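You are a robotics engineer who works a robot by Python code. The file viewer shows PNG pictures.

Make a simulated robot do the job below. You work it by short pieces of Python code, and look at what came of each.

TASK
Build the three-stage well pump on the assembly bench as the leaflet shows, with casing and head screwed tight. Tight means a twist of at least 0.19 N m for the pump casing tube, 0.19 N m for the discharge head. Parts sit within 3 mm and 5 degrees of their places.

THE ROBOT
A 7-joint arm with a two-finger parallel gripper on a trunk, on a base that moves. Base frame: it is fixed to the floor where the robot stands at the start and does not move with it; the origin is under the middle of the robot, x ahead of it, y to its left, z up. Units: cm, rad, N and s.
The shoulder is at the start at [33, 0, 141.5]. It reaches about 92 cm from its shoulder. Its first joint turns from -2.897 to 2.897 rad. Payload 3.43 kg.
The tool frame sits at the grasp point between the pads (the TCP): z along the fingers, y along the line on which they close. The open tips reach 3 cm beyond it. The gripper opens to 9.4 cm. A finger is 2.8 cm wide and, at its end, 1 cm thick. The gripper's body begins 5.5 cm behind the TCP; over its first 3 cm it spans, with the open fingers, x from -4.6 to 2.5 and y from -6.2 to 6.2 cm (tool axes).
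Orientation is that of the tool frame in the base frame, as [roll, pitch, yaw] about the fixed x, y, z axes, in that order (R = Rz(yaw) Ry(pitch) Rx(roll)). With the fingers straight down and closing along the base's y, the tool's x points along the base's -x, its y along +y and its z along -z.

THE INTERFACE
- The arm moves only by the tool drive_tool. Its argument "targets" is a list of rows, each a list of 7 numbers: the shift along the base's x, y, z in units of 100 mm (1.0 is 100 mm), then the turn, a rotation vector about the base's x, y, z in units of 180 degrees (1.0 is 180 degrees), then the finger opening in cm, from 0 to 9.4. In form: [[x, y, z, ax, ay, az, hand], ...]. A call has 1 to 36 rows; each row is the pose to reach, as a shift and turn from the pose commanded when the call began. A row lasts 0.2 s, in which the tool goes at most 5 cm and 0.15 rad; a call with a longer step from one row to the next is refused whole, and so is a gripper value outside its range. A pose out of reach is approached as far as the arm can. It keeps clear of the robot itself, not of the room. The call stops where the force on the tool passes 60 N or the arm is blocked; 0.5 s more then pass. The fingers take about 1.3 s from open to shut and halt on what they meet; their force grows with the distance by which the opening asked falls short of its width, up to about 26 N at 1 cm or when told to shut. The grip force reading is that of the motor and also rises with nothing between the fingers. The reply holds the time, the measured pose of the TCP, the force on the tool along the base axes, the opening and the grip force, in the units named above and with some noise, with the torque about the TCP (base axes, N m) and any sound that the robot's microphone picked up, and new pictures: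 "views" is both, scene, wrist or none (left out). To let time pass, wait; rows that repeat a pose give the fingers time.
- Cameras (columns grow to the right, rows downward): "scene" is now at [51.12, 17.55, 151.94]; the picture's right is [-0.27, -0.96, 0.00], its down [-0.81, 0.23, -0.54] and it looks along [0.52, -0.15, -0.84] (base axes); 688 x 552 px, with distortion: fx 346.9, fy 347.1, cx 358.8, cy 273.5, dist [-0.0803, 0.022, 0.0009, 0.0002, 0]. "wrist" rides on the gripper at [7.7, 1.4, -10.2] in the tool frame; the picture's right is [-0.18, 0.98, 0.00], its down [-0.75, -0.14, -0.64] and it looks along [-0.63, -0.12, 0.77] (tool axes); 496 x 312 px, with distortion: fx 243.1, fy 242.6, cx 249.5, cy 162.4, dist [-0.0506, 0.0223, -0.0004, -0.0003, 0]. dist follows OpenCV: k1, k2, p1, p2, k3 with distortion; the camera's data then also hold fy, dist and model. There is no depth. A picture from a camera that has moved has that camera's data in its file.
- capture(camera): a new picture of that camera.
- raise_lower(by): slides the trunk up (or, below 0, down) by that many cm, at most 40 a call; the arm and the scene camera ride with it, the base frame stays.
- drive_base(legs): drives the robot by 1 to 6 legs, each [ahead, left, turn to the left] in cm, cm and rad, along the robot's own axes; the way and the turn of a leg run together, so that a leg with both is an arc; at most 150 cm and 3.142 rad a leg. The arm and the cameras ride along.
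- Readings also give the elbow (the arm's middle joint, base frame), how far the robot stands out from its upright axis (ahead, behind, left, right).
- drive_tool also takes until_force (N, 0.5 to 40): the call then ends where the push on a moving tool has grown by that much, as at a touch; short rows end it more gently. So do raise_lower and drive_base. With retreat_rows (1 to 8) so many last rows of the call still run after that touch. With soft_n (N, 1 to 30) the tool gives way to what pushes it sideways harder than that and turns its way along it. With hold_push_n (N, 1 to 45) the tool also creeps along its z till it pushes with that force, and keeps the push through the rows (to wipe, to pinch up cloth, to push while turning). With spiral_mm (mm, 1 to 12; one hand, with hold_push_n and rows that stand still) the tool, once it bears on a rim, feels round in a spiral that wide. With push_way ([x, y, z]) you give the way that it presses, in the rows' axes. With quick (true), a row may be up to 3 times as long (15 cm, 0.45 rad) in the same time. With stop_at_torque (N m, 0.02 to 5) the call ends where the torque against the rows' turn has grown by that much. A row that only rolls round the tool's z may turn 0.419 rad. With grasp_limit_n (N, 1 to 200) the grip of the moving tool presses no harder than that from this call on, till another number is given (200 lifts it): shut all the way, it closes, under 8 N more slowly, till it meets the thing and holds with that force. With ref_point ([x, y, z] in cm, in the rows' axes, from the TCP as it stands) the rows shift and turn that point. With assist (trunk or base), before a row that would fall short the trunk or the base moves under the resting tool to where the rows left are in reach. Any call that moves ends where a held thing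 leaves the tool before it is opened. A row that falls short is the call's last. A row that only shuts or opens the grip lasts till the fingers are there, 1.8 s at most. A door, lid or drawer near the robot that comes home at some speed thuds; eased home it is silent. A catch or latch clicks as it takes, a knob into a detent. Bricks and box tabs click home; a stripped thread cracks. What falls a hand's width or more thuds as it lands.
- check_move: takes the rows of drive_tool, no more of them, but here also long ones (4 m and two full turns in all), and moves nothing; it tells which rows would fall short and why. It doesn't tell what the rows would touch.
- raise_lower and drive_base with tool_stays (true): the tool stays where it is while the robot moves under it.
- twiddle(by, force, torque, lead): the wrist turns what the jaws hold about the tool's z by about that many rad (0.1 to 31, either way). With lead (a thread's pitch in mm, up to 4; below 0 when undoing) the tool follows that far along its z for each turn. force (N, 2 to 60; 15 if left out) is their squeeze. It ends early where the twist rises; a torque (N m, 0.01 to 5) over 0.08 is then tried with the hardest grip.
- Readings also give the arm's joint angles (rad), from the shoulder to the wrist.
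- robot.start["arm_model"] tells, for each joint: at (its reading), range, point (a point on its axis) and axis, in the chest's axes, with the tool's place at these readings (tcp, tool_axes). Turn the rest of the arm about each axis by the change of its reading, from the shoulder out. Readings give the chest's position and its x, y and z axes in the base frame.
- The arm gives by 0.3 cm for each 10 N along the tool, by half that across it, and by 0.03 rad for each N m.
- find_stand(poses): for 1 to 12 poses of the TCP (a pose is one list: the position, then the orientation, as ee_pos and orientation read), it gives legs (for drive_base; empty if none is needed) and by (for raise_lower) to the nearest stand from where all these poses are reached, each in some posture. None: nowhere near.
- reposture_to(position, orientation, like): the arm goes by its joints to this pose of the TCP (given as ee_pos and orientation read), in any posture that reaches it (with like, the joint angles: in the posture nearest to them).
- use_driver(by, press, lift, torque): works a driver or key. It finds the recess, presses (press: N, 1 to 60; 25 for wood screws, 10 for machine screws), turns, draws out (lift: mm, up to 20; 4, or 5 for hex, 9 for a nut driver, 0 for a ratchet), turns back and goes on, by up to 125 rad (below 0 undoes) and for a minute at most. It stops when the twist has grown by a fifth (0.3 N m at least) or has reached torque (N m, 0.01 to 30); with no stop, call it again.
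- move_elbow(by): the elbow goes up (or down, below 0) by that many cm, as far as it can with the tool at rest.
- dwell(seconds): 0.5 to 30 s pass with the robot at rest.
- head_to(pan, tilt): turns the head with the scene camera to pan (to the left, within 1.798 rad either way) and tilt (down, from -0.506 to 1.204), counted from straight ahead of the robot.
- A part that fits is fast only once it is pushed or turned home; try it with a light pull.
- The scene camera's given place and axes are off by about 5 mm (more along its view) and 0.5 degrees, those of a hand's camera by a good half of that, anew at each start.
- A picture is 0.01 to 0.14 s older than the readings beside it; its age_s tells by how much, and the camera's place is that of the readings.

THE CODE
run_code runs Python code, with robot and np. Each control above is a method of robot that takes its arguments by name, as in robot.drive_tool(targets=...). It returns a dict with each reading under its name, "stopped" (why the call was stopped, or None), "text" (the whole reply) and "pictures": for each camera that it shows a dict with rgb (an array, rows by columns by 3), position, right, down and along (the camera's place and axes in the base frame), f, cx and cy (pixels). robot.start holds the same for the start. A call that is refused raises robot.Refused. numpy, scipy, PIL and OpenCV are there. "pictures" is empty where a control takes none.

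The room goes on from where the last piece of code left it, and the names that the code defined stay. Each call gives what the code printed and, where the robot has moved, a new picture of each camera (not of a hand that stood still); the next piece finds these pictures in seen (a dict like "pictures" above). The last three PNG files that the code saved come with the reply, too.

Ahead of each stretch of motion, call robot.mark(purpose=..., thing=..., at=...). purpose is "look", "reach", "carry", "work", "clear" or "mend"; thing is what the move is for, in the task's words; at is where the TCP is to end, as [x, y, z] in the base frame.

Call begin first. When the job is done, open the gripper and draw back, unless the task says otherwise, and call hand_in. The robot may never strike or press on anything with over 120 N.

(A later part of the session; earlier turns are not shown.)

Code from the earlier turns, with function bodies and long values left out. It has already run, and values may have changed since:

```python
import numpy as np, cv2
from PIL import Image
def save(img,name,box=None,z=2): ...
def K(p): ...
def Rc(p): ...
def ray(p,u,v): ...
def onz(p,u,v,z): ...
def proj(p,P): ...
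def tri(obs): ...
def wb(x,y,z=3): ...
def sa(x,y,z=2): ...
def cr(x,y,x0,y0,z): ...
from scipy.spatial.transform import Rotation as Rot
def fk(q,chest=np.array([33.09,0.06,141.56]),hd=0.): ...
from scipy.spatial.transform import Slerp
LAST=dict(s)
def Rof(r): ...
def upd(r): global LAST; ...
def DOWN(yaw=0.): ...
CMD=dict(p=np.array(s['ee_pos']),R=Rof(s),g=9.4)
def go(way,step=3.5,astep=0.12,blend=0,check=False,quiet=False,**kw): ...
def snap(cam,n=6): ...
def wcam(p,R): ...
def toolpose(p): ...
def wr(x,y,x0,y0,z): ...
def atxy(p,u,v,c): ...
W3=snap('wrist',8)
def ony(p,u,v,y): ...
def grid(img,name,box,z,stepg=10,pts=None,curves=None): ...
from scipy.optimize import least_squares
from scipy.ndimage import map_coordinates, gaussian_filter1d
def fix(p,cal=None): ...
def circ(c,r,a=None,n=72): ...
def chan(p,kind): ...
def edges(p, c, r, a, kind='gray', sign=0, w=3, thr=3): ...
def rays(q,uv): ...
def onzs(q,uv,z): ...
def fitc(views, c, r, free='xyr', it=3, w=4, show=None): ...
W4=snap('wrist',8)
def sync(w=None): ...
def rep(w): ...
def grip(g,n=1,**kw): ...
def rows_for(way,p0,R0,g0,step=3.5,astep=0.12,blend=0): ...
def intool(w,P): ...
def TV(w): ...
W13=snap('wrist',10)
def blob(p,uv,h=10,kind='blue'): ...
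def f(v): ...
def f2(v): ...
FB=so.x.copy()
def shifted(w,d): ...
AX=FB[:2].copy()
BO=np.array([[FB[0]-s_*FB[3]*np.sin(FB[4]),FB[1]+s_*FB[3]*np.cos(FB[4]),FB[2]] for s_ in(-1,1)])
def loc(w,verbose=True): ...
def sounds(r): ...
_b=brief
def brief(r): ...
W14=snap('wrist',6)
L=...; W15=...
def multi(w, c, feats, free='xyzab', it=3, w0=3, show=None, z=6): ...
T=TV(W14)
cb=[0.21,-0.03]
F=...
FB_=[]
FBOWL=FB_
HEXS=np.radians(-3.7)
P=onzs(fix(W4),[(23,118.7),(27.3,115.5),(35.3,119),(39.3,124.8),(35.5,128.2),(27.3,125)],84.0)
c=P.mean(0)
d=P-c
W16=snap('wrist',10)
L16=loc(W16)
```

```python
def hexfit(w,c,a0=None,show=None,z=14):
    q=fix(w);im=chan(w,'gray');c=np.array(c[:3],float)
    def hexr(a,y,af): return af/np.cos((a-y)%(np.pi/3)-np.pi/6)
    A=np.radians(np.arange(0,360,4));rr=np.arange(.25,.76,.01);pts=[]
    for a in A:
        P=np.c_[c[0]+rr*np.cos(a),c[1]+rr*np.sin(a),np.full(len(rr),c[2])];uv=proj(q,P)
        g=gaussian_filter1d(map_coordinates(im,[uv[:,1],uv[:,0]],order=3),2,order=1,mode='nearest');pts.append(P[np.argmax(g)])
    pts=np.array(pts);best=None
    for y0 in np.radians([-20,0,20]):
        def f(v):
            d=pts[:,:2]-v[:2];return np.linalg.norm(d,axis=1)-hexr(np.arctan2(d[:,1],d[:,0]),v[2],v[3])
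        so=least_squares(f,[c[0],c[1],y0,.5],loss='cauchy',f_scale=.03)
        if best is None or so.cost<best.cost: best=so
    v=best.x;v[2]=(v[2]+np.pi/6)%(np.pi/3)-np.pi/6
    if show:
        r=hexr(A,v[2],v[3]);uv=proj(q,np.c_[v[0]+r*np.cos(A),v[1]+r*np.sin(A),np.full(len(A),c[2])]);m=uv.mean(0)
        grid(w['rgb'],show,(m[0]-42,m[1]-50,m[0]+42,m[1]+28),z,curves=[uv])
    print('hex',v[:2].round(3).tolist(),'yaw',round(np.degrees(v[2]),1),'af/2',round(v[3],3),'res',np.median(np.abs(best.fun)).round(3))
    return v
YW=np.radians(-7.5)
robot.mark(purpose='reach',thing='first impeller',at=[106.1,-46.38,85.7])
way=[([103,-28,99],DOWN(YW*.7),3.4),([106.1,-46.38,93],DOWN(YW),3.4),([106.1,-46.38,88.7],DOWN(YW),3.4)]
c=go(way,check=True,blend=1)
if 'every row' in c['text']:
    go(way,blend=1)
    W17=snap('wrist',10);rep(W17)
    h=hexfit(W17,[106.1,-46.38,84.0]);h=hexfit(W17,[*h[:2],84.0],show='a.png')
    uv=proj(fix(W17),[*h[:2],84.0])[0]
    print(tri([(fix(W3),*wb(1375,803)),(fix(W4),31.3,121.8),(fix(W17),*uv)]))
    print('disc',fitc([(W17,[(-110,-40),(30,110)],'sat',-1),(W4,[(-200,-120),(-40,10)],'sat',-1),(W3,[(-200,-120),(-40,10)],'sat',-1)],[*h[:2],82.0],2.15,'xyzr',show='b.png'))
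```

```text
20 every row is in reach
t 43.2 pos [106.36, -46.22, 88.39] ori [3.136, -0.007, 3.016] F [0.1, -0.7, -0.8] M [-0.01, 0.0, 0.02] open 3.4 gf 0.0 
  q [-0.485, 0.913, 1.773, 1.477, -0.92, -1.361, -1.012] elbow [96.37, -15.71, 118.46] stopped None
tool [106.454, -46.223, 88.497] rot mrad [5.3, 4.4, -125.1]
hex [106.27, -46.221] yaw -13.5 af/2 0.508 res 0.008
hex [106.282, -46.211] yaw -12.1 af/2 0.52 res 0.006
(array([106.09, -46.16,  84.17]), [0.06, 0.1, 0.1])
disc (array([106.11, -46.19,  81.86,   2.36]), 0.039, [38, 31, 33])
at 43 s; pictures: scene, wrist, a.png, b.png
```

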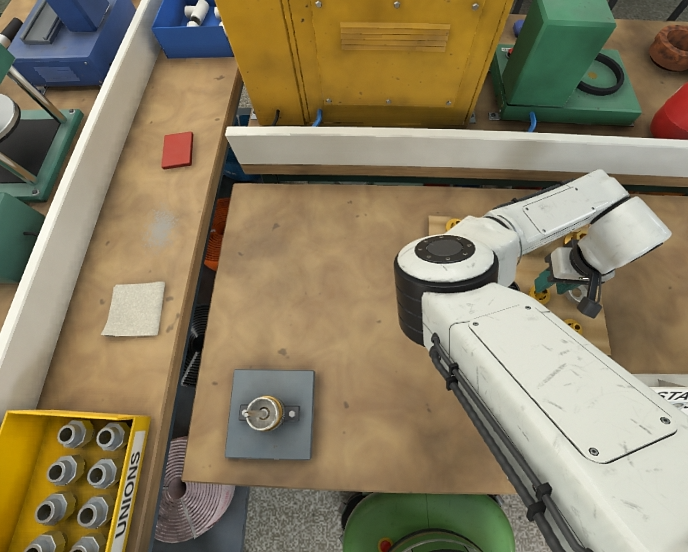

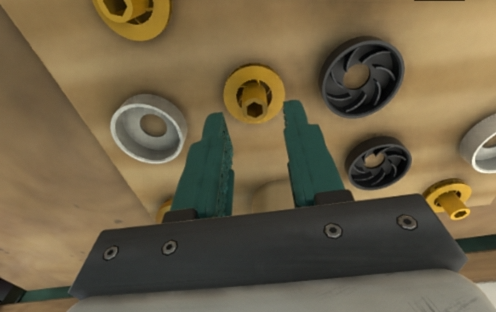

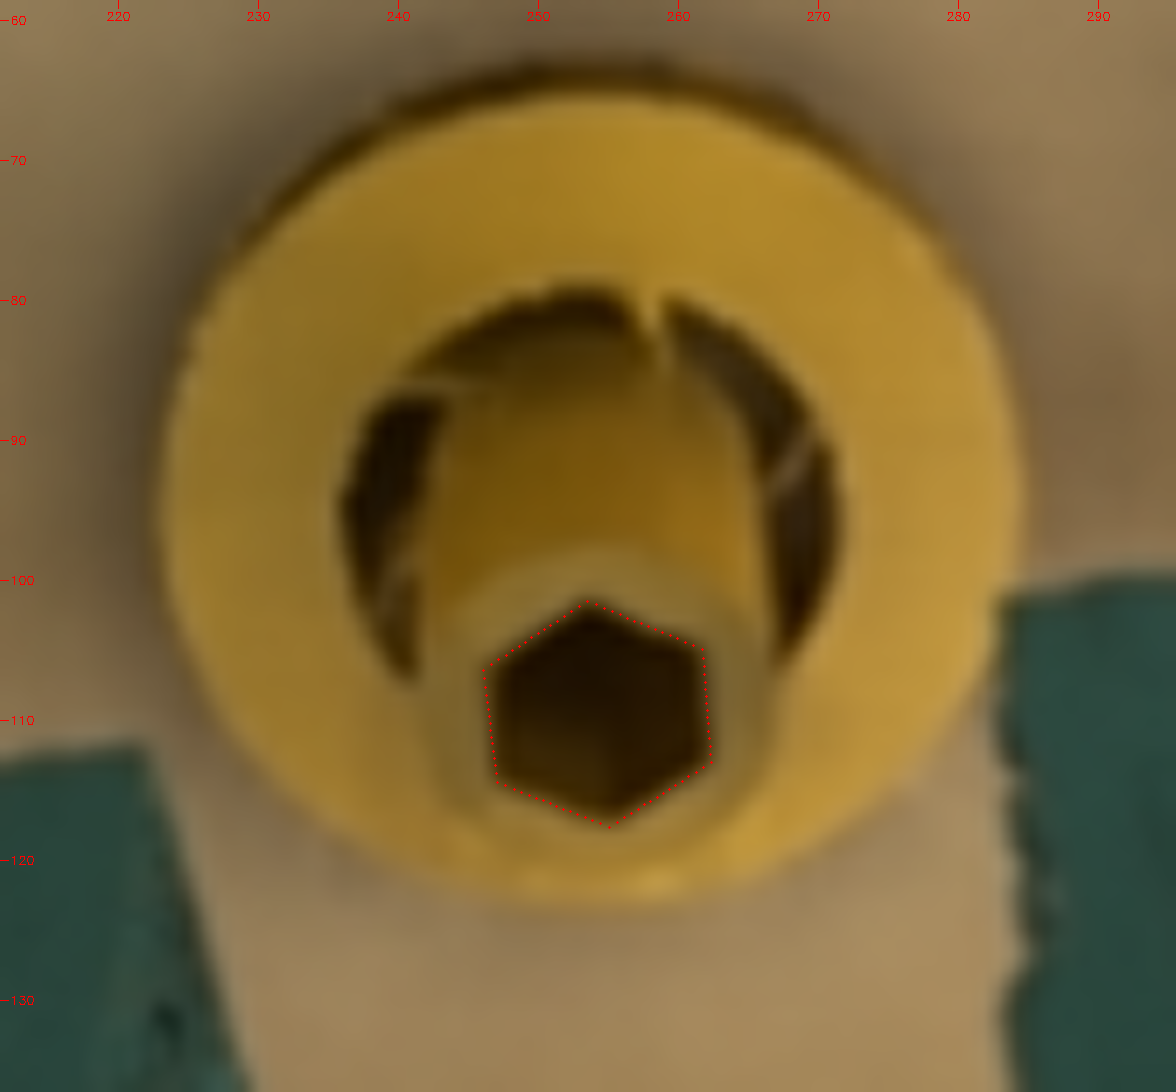

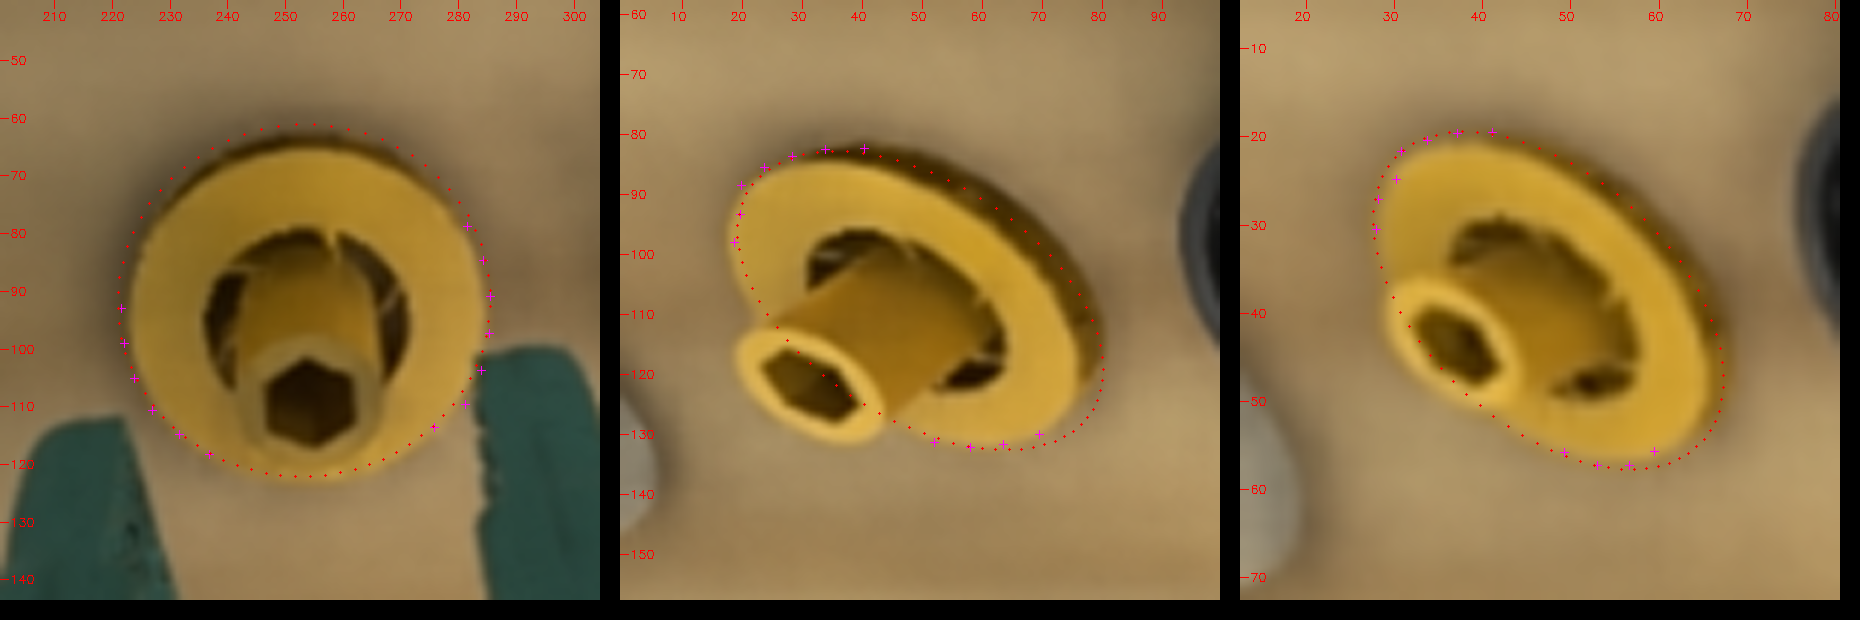

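```python
w=snap('wrist',6);rep(w);h=hexfit(w,[106.23,-46.2,84.1]);h=hexfit(w,[*h[:2],84.1]);sync(w)
robot.mark(purpose='reach',thing='first impeller',at=[h[0],h[1],85.8])
go([([h[0],h[1],87.3],DOWN(YW),3.4),([h[0],h[1],85.8],DOWN(YW),3.4)],step=.5,until_force=3)
W18=snap('wrist',8);rep(W18);h2=hexfit(W18,[*h[:2],84.1]);h2=hexfit(W18,[*h2[:2],84.1]);print(intool(W18,[*h2[:2],84.1]))
if not LAST['stopped'] and np.linalg.norm(intool(W18,[*h2[:2],84.1])[:2])<.35:
    grip(0.6,grasp_limit_n=18)
    W19=snap('wrist',10);rep(W19)
    h3=hexfit(TV(W19),[0,0,-1.7]);h3=hexfit(TV(W19),[*h3[:2],-1.7],show='a.png',z=12)
```

```text
tool [106.454, -46.223, 88.497] rot mrad [5.3, 4.4, -125.1]
hex [106.233, -46.198] yaw -11.2 af/2 0.516 res 0.007
hex [106.232, -46.198] yaw -11.2 af/2 0.515 res 0.006
t 44.9 pos [105.94, -46.23, 85.78] ori [-3.139, 0.003, 3.015] F [0.5, -0.9, -1.5] M [0.0, 0.03, 0.04] open 3.4 gf 0.1 
  q [-0.478, 0.885, 1.803, 1.424, -0.897, -1.297, -1.002] elbow [95.74, -16.86, 117.58] stopped None
tool [106.006, -46.376, 85.804] rot mrad [-3.7, -0.9, -127.6]
hex [106.114, -46.303] yaw -12.3 af/2 0.513 res 0.004
hex [106.114, -46.303] yaw -12.8 af/2 0.513 res 0.005
[-0.1   0.09  1.7 ]
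t 46.3 pos [105.93, -46.25, 85.82] ori [-3.141, 0.001, 3.015] F [0.3, 1.3, 1.1] M [0.03, 0.03, 0.04] open 1.58 gf 15.0 
  q [-0.478, 0.885, 1.801, 1.424, -0.899, -1.299, -1.002] elbow [95.74, -16.86, 117.58] stopped None
  >> ['mean force: [0.17, 0.06, 0.28]']
tool [105.995, -46.391, 85.844] rot mrad [-3.3, 0.3, -127.6]
hex [0.054, -0.012] yaw -5.1 af/2 0.51 res 0.01
hex [0.053, -0.012] yaw -5.3 af/2 0.51 res 0.01
at 46 s; pictures: scene, wrist, a.png
```

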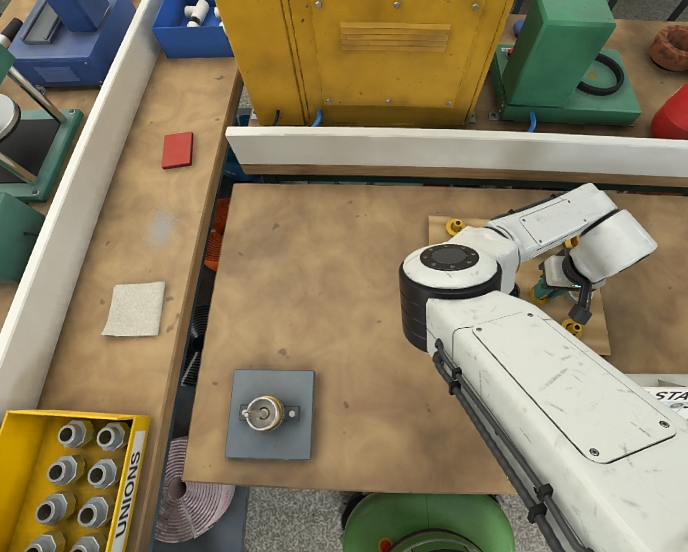

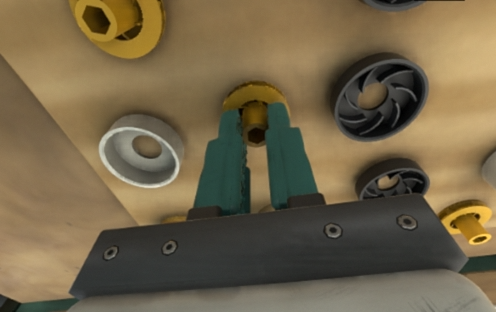

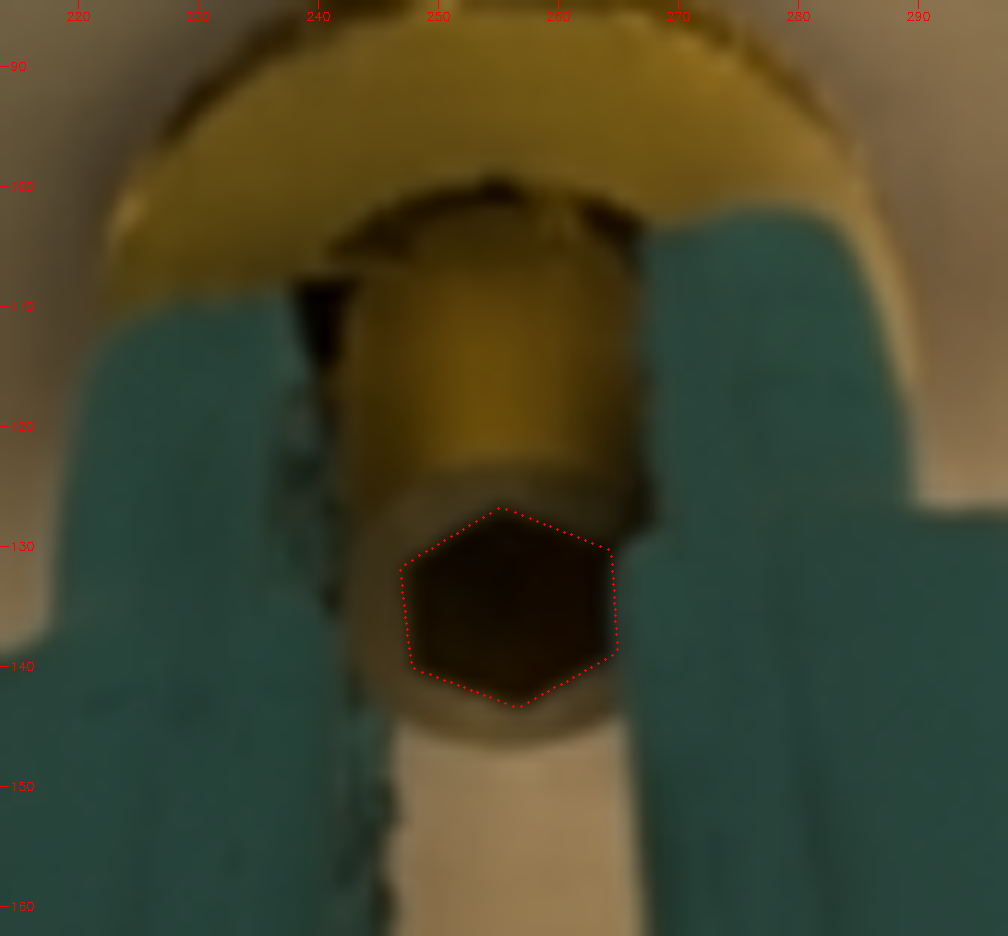

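```python
def rows_for(way,p0,R0,g0,step=3.5,astep=0.12,blend=0):
    P=[np.array(p0,float)]+[np.array(w[0],float) for w in way]
    Rs=[R0]+[w[1] for w in way]
    L=[max(np.linalg.norm(P[i+1]-P[i])/step,(Rs[i+1]*Rs[i].inv()).magnitude()/astep,1e-3) for i in range(len(way))]
    S=np.r_[0,np.cumsum(L)];T=S[-1]
    if step<=.6: w=np.ones(int(np.ceil(T-1e-6)))
    else:
        a=[.2,.55,.85];b=[.8,.55,.32,.15,.04]
        if T<2.5: a=[.35,.8];b=[.8,.4,.1]
        w=np.r_[a,np.ones(max(int(np.ceil(T-sum(a)-sum(b))),0)),b]
    ss=np.cumsum(w)/w.sum()*T;sl=Slerp(S,Rot.concatenate(Rs));rows=[]
    for x in ss:
        x=min(x,T);b_=min(blend,x,T-x);xs=np.linspace(x-b_,x+b_,9)
        p=np.array([np.interp(xs,S,[q[j] for q in P]).mean() for j in range(3)])
        rv=(sl(x)*R0.inv()).as_rotvec();k=min(max(int(np.searchsorted(S,x-1e-9))-1,0),len(way)-1)
        rows.append([*map(float,(p-P[0])/10),*map(float,rv/np.pi),float(way[k][2])])
    return rows
def gochk(way,**kw):
    c=robot.check_move(targets=rows_for(way,CMD['p'],CMD['R'],CMD['g'],kw.get('step',3.5),kw.get('astep',.12),kw.get('blend',0)))
    assert 'every row' in c['text'],c['text']
    return go(way,**kw)
def syncavg(*ws):
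    CMD['p']=np.mean([toolpose(w)[0] for w in ws]+[LAST['ee_pos']],0);CMD['R']=Rot.concatenate([toolpose(w)[1] for w in ws]).mean()
syncavg(W18,W19)
HI=h3.copy();YF=HEXS-HI[2];tg=AX-Rot.from_euler('z',YF).apply([*HI[:2],0])[:2];print(tg,np.degrees(YF))
robot.mark(purpose='carry',thing='first impeller',at=[*tg,91.7])
way=[(CMD['p']+[0,0,6],DOWN(YW),.6),([101,-22,103],DOWN(YW/2),.6),([87,7,104],DOWN(YF),.6),([*tg,102.5],DOWN(YF),.6)]
gochk(way,blend=1)
W20=snap('wrist',10);rep(W20);L20=loc(W20)
h4=hexfit(TV(W20),[*HI[:2],-1.7],show='b.png',z=10)
grid(W20['rgb'],'a.png',(180,10,330,160),7)
```

```text
[85.12 10.06] 1.6297334302430388
t 51.5 pos [85.17, 10.08, 102.66] ori [3.139, 0.0, -3.116] F [-0.4, 0.3, -0.7] M [0.02, 0.0, 0.0] open 1.58 gf 15.1 
  q [-2.03, 1.529, 2.056, 1.826, -1.389, -1.114, 0.12] elbow [55.74, 8.46, 138.3] stopped None
tool [85.127, 10.16, 102.683] rot mrad [2.0, -3.3, 25.7]
loc shift [-0.09 -0.1  -0.02] cost 1.0 areas [65, 68] tool [ 85.03  10.06 102.66]
hex [0.057, -0.015] yaw -5.3 af/2 0.508 res 0.01
at 52 s; pictures: scene, wrist, b.png, a.png
```

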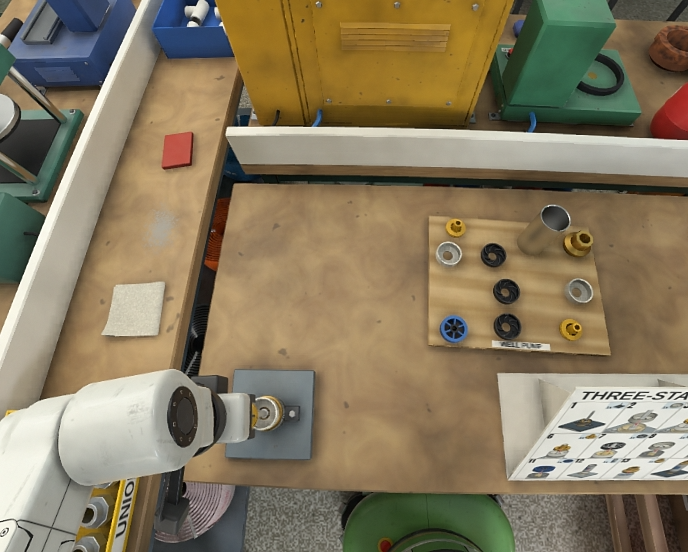

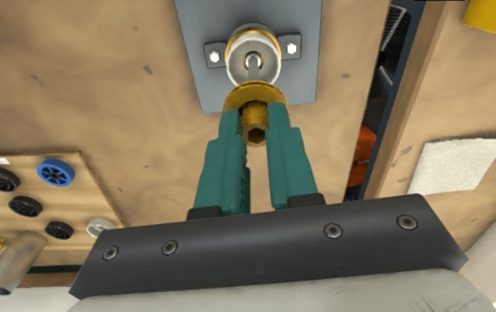

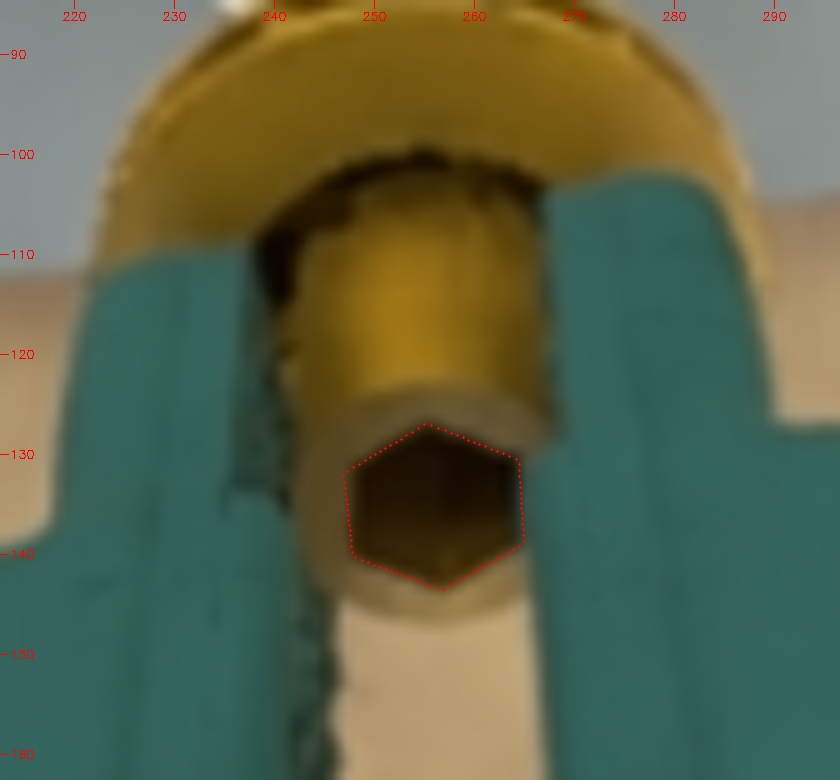

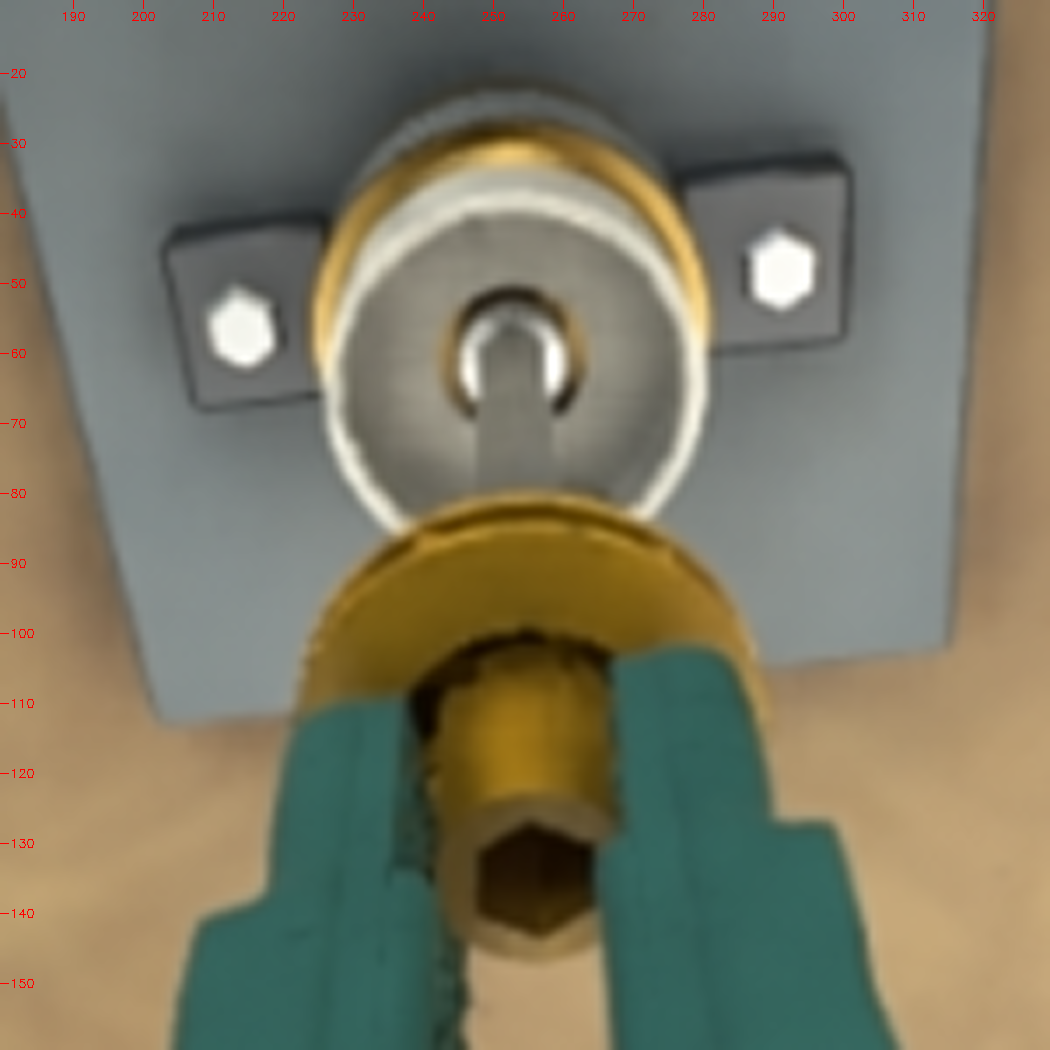

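```python
def descend(segs,dxy=(0,0),dR=None,force=5,**kw):
    # segs: [(dz_total_from_start, step)], lateral trim done in the first rows
    zs=[];z=0
    for zt,st in segs:
        n=max(int(np.ceil((z-zt)/st-1e-6)),1);zs+=list(np.linspace(z,zt,n+1)[1:]);z=zt
    rv=np.zeros(3) if dR is None else np.array(dR)
    rows=[[dxy[0]/10*min((i+1)/2,1),dxy[1]/10*min((i+1)/2,1),z/10,*(rv/np.pi*min((i+1)/2,1)),CMD['g']] for i,z in enumerate(zs)]
    r=upd(robot.drive_tool(targets=[[float(x) for x in r] for r in rows],until_force=force,**kw));brief(r)
    if r['stopped']: CMD['p']=np.array(r['ee_pos']);CMD['R']=Rof(r)
    else: CMD['p']=CMD['p']+[*dxy,z];CMD['R']=Rot.from_rotvec(rv)*CMD['R']
    return r
CMD['p']=np.array([85.07,10.07,102.66])
r=descend([(-.8,.4),(-3.0,.2),(-10.3,.5),(-11.2,.15)],(0.05,-0.01),force=5)
W21=snap('wrist',10);rep(W21);L21=loc(W21)
grid(W21['rgb'],'a.png',(170,40,340,230),6)
```

```text
t 56.4 pos [85.29, 9.98, 96.08] ori [3.137, 0.003, -3.116] F [3.3, -0.9, -0.6] M [-0.01, -0.07, -0.05] open 1.58 gf 15.2 
  q [-1.995, 1.417, 2.131, 1.714, -1.302, -1.045, 0.136] elbow [57.18, 8.15, 134.02] stopped stopped in row 22: the force on the tool changed by as much as was asked; the commanded pose now lies on the row's line, as far along as the tool got
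  >> ["stopped in row 22: the force on the tool changed by as much as was asked; the commanded pose now lies on the row's line, as far along as the tool got"]
tool [85.271, 10.083, 96.303] rot mrad [2.4, -4.7, 25.7]
loc shift [-0.1  -0.03 -0.07] cost 1.1 areas [93, 105] tool [85.17 10.06 96.24]
at 56 s; pictures: scene, wrist, a.png
```

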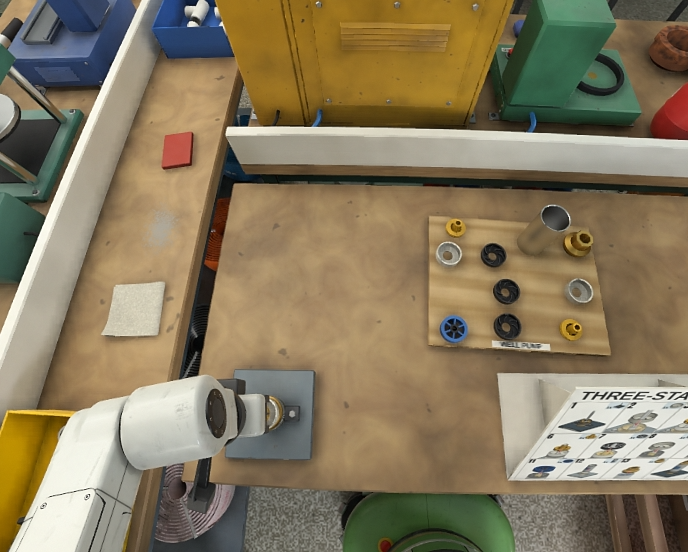

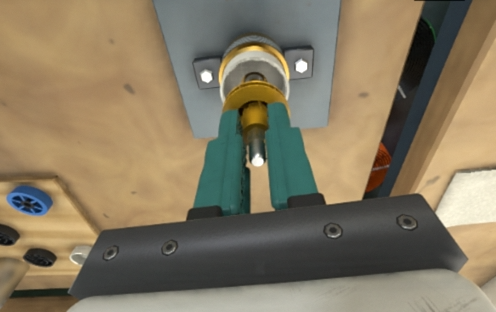

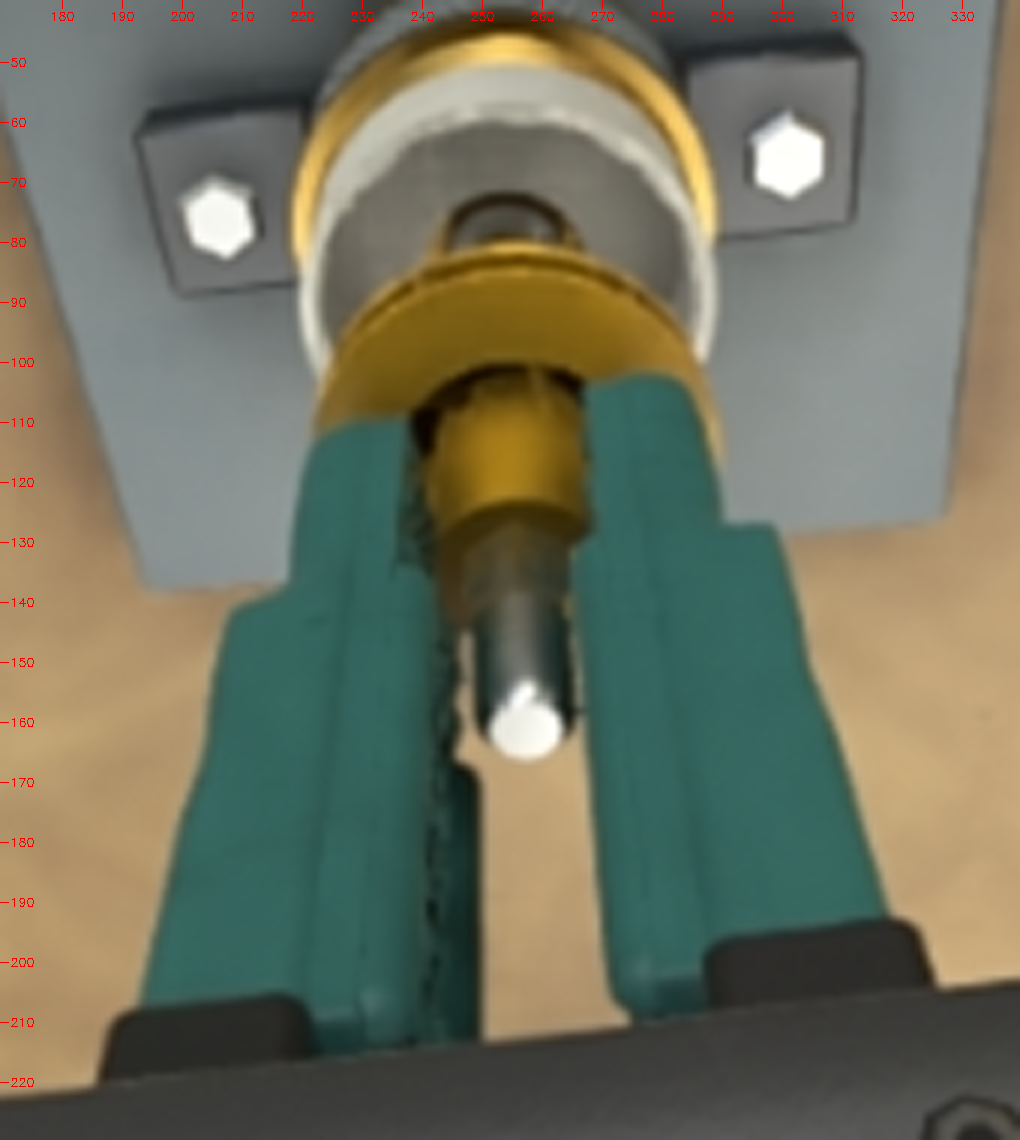

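```python
CMD['p']=np.array([85.17,10.06,96.2])
r=descend([(-3.9,.35),(-4.8,.15)],(0.09,-0.01),force=6)
W22=snap('wrist',10);rep(W22);L22=loc(W22)
grid(W22['rgb'],'a.png',(170,40,340,230),6)
```

```text
t 60.8 pos [85.29, 9.93, 91.42] ori [3.138, -0.001, -3.116] F [-0.8, -0.4, 0.8] M [-0.04, 0.01, -0.01] open 1.58 gf 15.4 
  q [-1.974, 1.328, 2.169, 1.611, -1.251, -1.004, 0.164] elbow [57.87, 7.34, 130.49] stopped None
tool [85.347, 10.157, 91.554] rot mrad [3.5, -2.4, 24.8]
loc shift [-0.14 -0.09 -0.01] cost 1.8 areas [126, 144] tool [85.2  10.06 91.54]
at 61 s; pictures: scene, wrist, a.png
```

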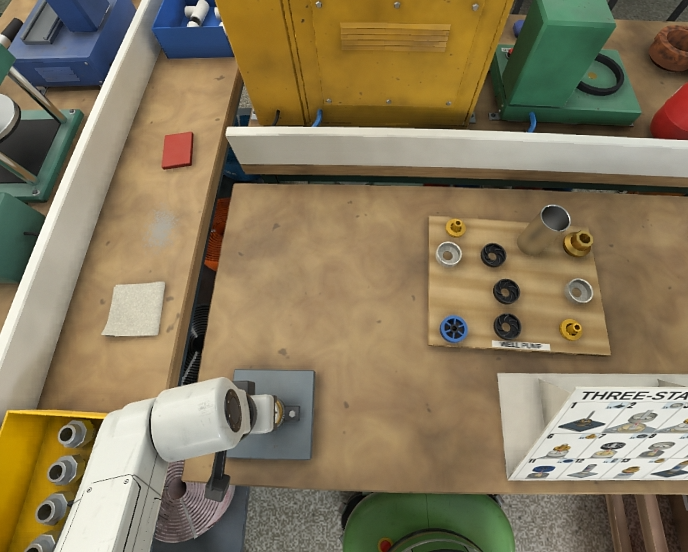

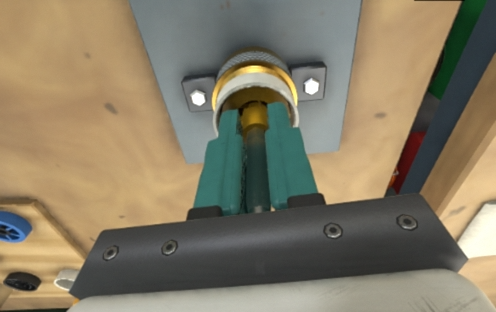

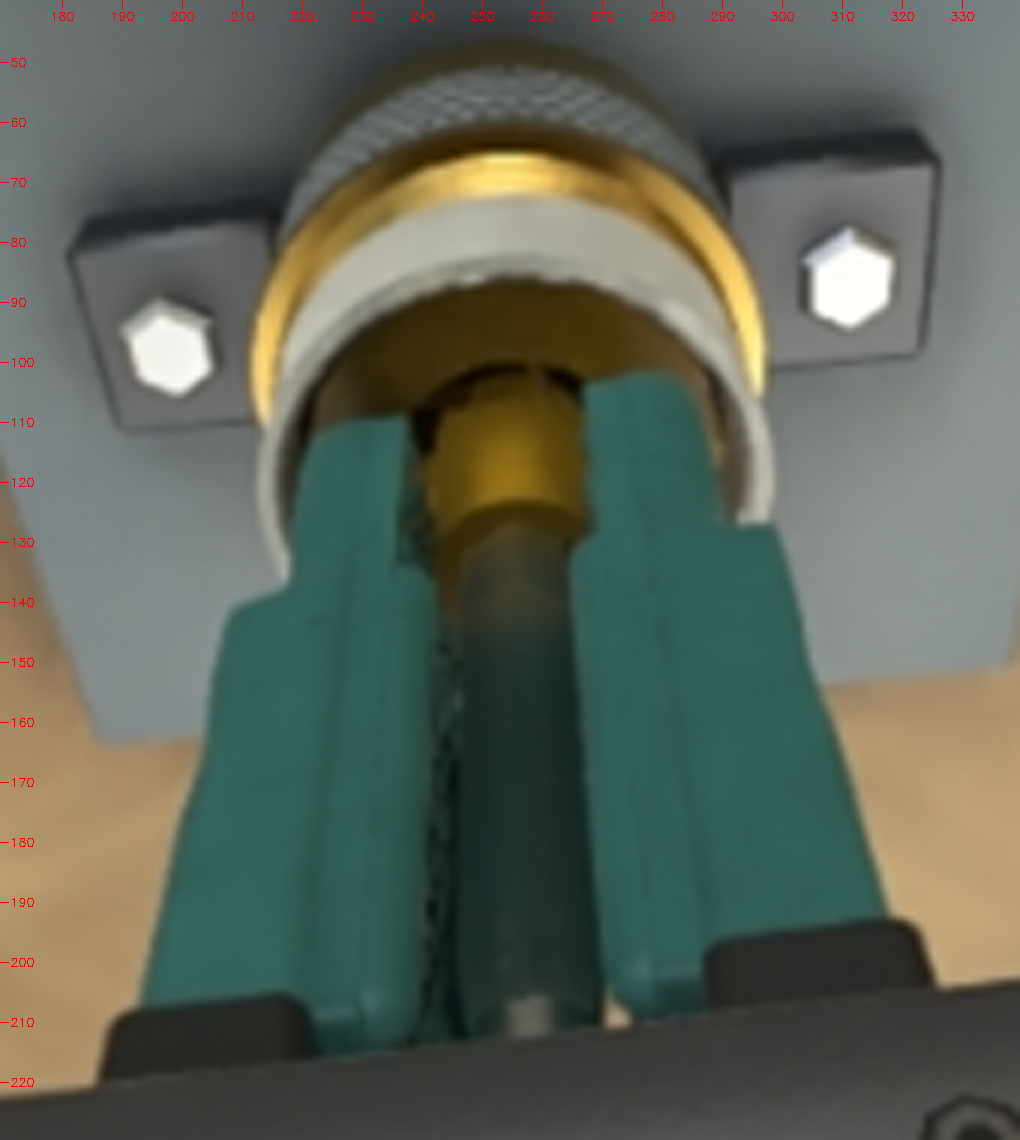

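```python
robot.mark(purpose='clear',thing='first impeller',at=[85.2,10.05,95])
CMD['p']=np.array([85.25,10.05,91.5])
grip(2.8)
W23=snap('wrist',8);L23=loc(W23)
a=grid(W22['rgb'],'/tmp/t.jpg',(205,60,305,160),7);b=grid(W23['rgb'],'/tmp/t.jpg',(205,60,305,160),7,curves=[proj(fix(L23),circ([*AX,89.8],.85))]);Image.fromarray(np.hstack([a,b])).save('a.png')
D2=np.array([106.93,-38.88,82.89])
robot.mark(purpose='reach',thing='first diffuser',at=[D2[0],D2[1],84.6])
way=[(CMD['p']+[0,0,1.0],CMD['R'],2.8),(CMD['p']+[0,0,8],CMD['R'],7.4),([92,2,102],DOWN(0),7.4),([104,-28,98],DOWN(0),7.4),([*D2[:2],92],DOWN(0),7.4),([*D2[:2],87.4],DOWN(0),7.4)]
gochk(way,blend=.8)
W24=snap('wrist',8);rep(W24)
print(fitc([(W24,[(-70,60)],'gray',1)],D2,2.66,'xy',show='b.png'),fitc([(W24,[(130,215)],'gray',1)],[*D2[:2],81.5],2.66,'xy'))
```

```text
t 61.6 pos [85.18, 10.05, 91.3] ori [3.138, -0.001, -3.116] F [0.1, 0.4, 0.6] M [0.06, 0.02, -0.01] open 2.78 gf 0.0 
  q [-1.972, 1.326, 2.169, 1.606, -1.25, -1.002, 0.166] elbow [58.09, 7.82, 130.64] stopped None
  >> ['mean force: [0.03, -0.07, 0.8]']
loc shift [-0.15 -0.1   0.09] cost 3.2 areas [127, 147] tool [85.23 10.1  91.38]
t 66.9 pos [106.88, -38.84, 87.14] ori [-3.138, -0.001, 3.138] F [0.1, 0.0, 0.6] M [-0.04, -0.01, 0.02] open 7.35 gf 0.1 
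  q [-0.716, 0.904, 1.845, 1.534, -0.894, -1.33, -0.998] elbow [92.93, -10.33, 117.8] stopped None
tool [106.982, -38.756, 87.238] rot mrad [-3.4, -1.7, -4.1]
(array([106.95, -38.83,  82.89,   2.66]), 0.003, [33]) (array([106.99, -38.84,  81.5 ,   2.66]), 0.01, [22])
at 67 s; pictures: scene, wrist, a.png, b.png
```

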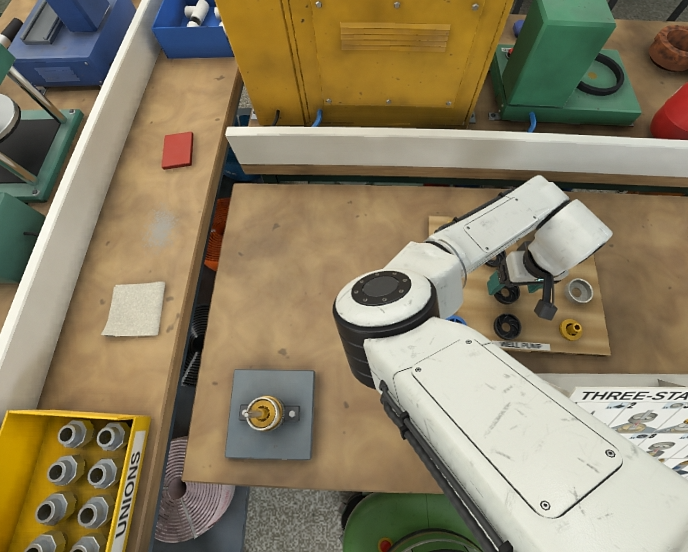

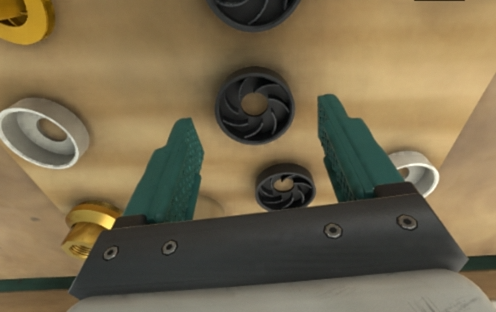

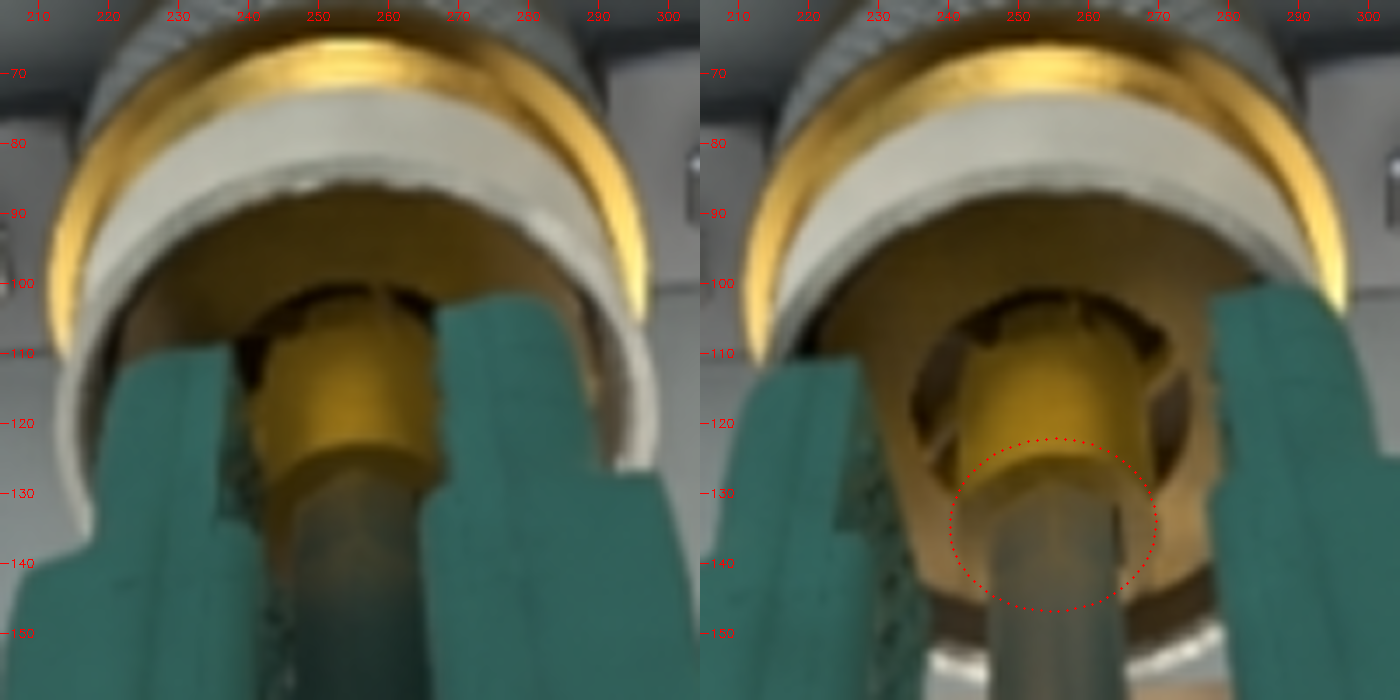

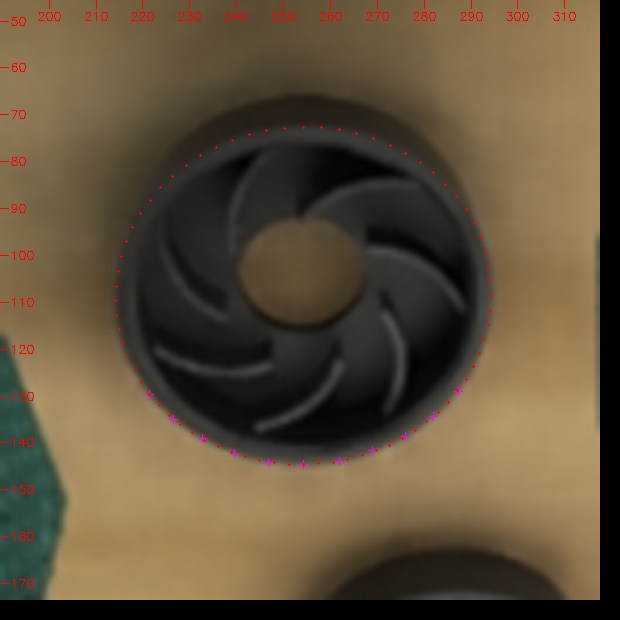

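```python
FDIF=[(0,2.66,[(-45,35)],'gray',1),(-1.3,2.66,[(125,220)],'gray',1)]
def fitdif(w,c,free='xy',show=None,a0=0):
    o=multi(w,c,[(dz,r,[(a+a0,b+a0) for a,b in an],k,s_) for dz,r,an,k,s_ in FDIF],free,w0=4,show=show);print('dif',o);return o
CMD['p']=np.array([106.95,-38.80,87.22]);CMD['R']=toolpose(W24)[1]
go([([106.96,-38.83,84.6],DOWN(0),7.4)],step=.5,until_force=3)
W25=snap('wrist',8);rep(W25);o=fitdif(W25,[106.96,-38.83,82.85]);e=intool(W25,o[0]);print(e)
if not LAST['stopped'] and np.linalg.norm(e[:2])<.35 and o[2]<.04:
    grip(4.2,grasp_limit_n=18)
    W26=snap('wrist',8);rep(W26);syncavg(W25,W26)
    zt=82.85-CMD['p'][2];HD=fitdif(TV(W26),[0,0,zt],show='a.png')[0]
    print(fitc([(TV(W26),[(100,260)],'gray',-1)],[*HD[:2],zt-1.2],.92,'xyr',show='b.png'))
```

```text
t 68.5 pos [106.84, -39.06, 84.59] ori [-3.138, -0.003, -3.135] F [1.0, 0.1, 0.8] M [-0.01, -0.01, 0.01] open 7.35 gf 0.1 
  q [-0.702, 0.864, 1.85, 1.463, -0.867, -1.286, -0.977] elbow [92.45, -11.39, 116.61] stopped None
tool [107.057, -38.935, 84.838] rot mrad [-3.8, -2.9, 5.7]
dif ([107.23, -38.79, 82.85], [0.0, 0.0], 0.039, [20, 23])
[-0.17  0.15  1.99]
t 70.1 pos [106.81, -39.04, 84.59] ori [-3.138, -0.003, -3.135] F [0.7, 0.4, 1.1] M [0.0, 0.0, -0.01] open 5.27 gf 16.4 
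  q [-0.703, 0.864, 1.85, 1.464, -0.867, -1.286, -0.977] elbow [92.46, -11.46, 116.8] stopped None
  >> ['mean force: [-0.12, 0.03, 0.34]']
tool [107.035, -38.917, 84.836] rot mrad [-4.1, -2.6, 5.8]
dif ([0.17, -0.02, -1.9], [0.0, 0.0], 0.017, [20, 23])
(array([ 0.21, -0.02, -3.1 ,  0.95]), 0.007, [34])
at 70 s; pictures: scene, wrist, a.png, b.png
```

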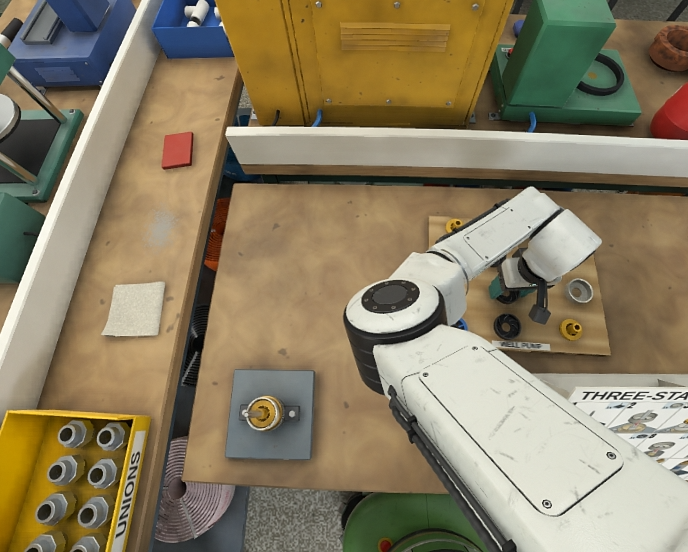

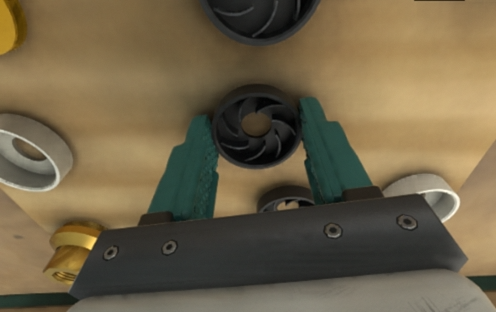

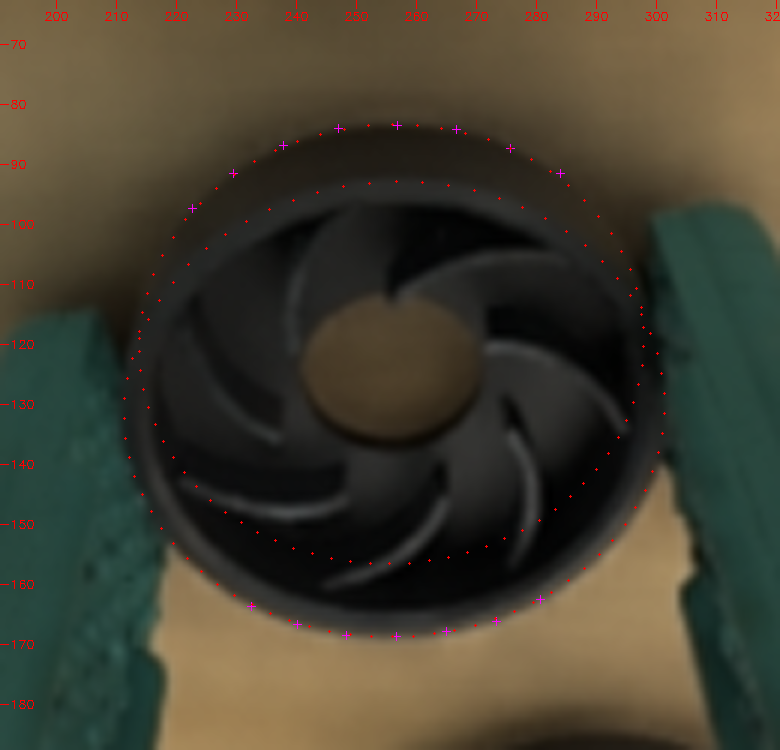

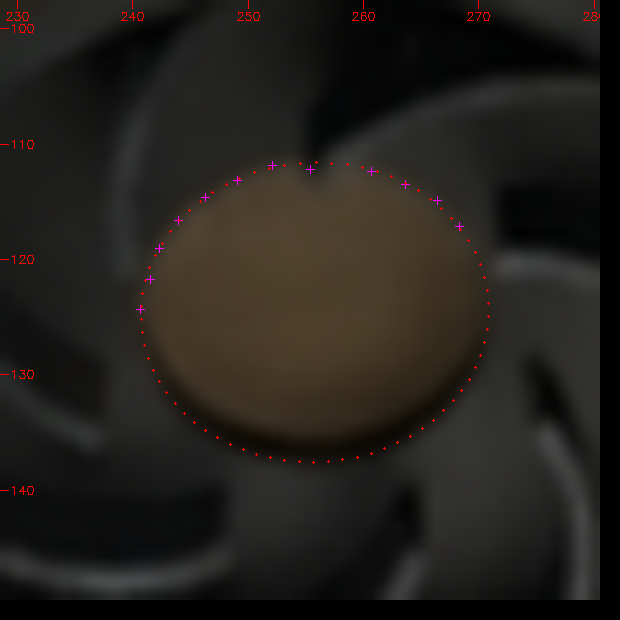

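```python
AX=np.array([85.21,10.05])
def tofix(off,ztop,g,yaw=0.):
    tg=AX-Rot.from_euler('z',yaw).apply([*off[:2],0])[:2]
    p=CMD['p'];R1=CMD['R'];Rm=Slerp([0,1],Rot.concatenate([R1,DOWN(yaw)]))(.5)
    mid=[min(p[0],112)*.5+48.5,max(p[1]+18,-24),ztop+.5]
    way=[(p+[0,0,6],R1,g),(mid,Rm,g),([87,7,ztop+1.5],DOWN(yaw),g),([*tg,ztop],DOWN(yaw),g)]
    gochk(way,blend=1);return tg
def here():
    w=snap('wrist',8);rep(w);L=loc(w);p,R=toolpose(L)
    CMD['p']=p;CMD['R']=Rot.concatenate([R,Rof(LAST)]).mean();return L
def trim(tg,yaw=0.): return dict(dxy=tuple(tg-CMD['p'][:2]),dR=(DOWN(yaw)*CMD['R'].inv()).as_rotvec())
robot.mark(purpose='carry',thing='first diffuser',at=[85.12,10.07,91.6])
tg=tofix([0.09,-0.02],101.4,4.2)
L=here();t=trim(tg);print(t)
assert np.linalg.norm(t['dxy'])<.4
descend([(93.7-CMD['p'][2],.5)],force=4,**t)
L27=here()
grid(L27['rgb'],'a.png',(170,40,340,230),6,curves=[proj(fix(L27),circ([*AX,89.8],.8)),proj(fix(L27),circ([*AX,CMD['p'][2]-1.75],2.68))])
```

```text
t 75.0 pos [84.96, 10.18, 101.26] ori [3.137, -0.004, 3.138] F [-0.4, -0.4, -0.7] M [0.0, -0.01, 0.01] open 5.27 gf 16.9 
  q [-2.032, 1.487, 2.058, 1.798, -1.358, -1.124, 0.162] elbow [56.13, 8.26, 136.79] stopped None
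tool [85.05, 10.253, 101.233] rot mrad [0.2, 3.5, -2.5]
loc shift [-0.08 -0.01  0.01] cost 0.4 areas [70, 73] tool [ 84.97  10.25 101.24]
{'dxy': (np.float64(0.14935173192708362), np.float64(-0.17795119558933337)), 'dR': array([-0., -0.,  0.])}
t 78.6 pos [85.23, 9.87, 93.75] ori [3.138, -0.004, 3.14] F [-0.1, 0.4, 0.2] M [0.01, -0.03, 0.0] open 5.27 gf 16.9 
  q [-1.991, 1.36, 2.14, 1.665, -1.264, -1.045, 0.18] elbow [57.52, 7.67, 131.9] stopped None
tool [85.258, 9.977, 93.765] rot mrad [1.6, 3.0, -1.2]
loc shift [-0.14 -0.03  0.03] cost 1.8 areas [106, 122] tool [85.12  9.95 93.8 ]
at 79 s; pictures: scene, wrist, a.png
```

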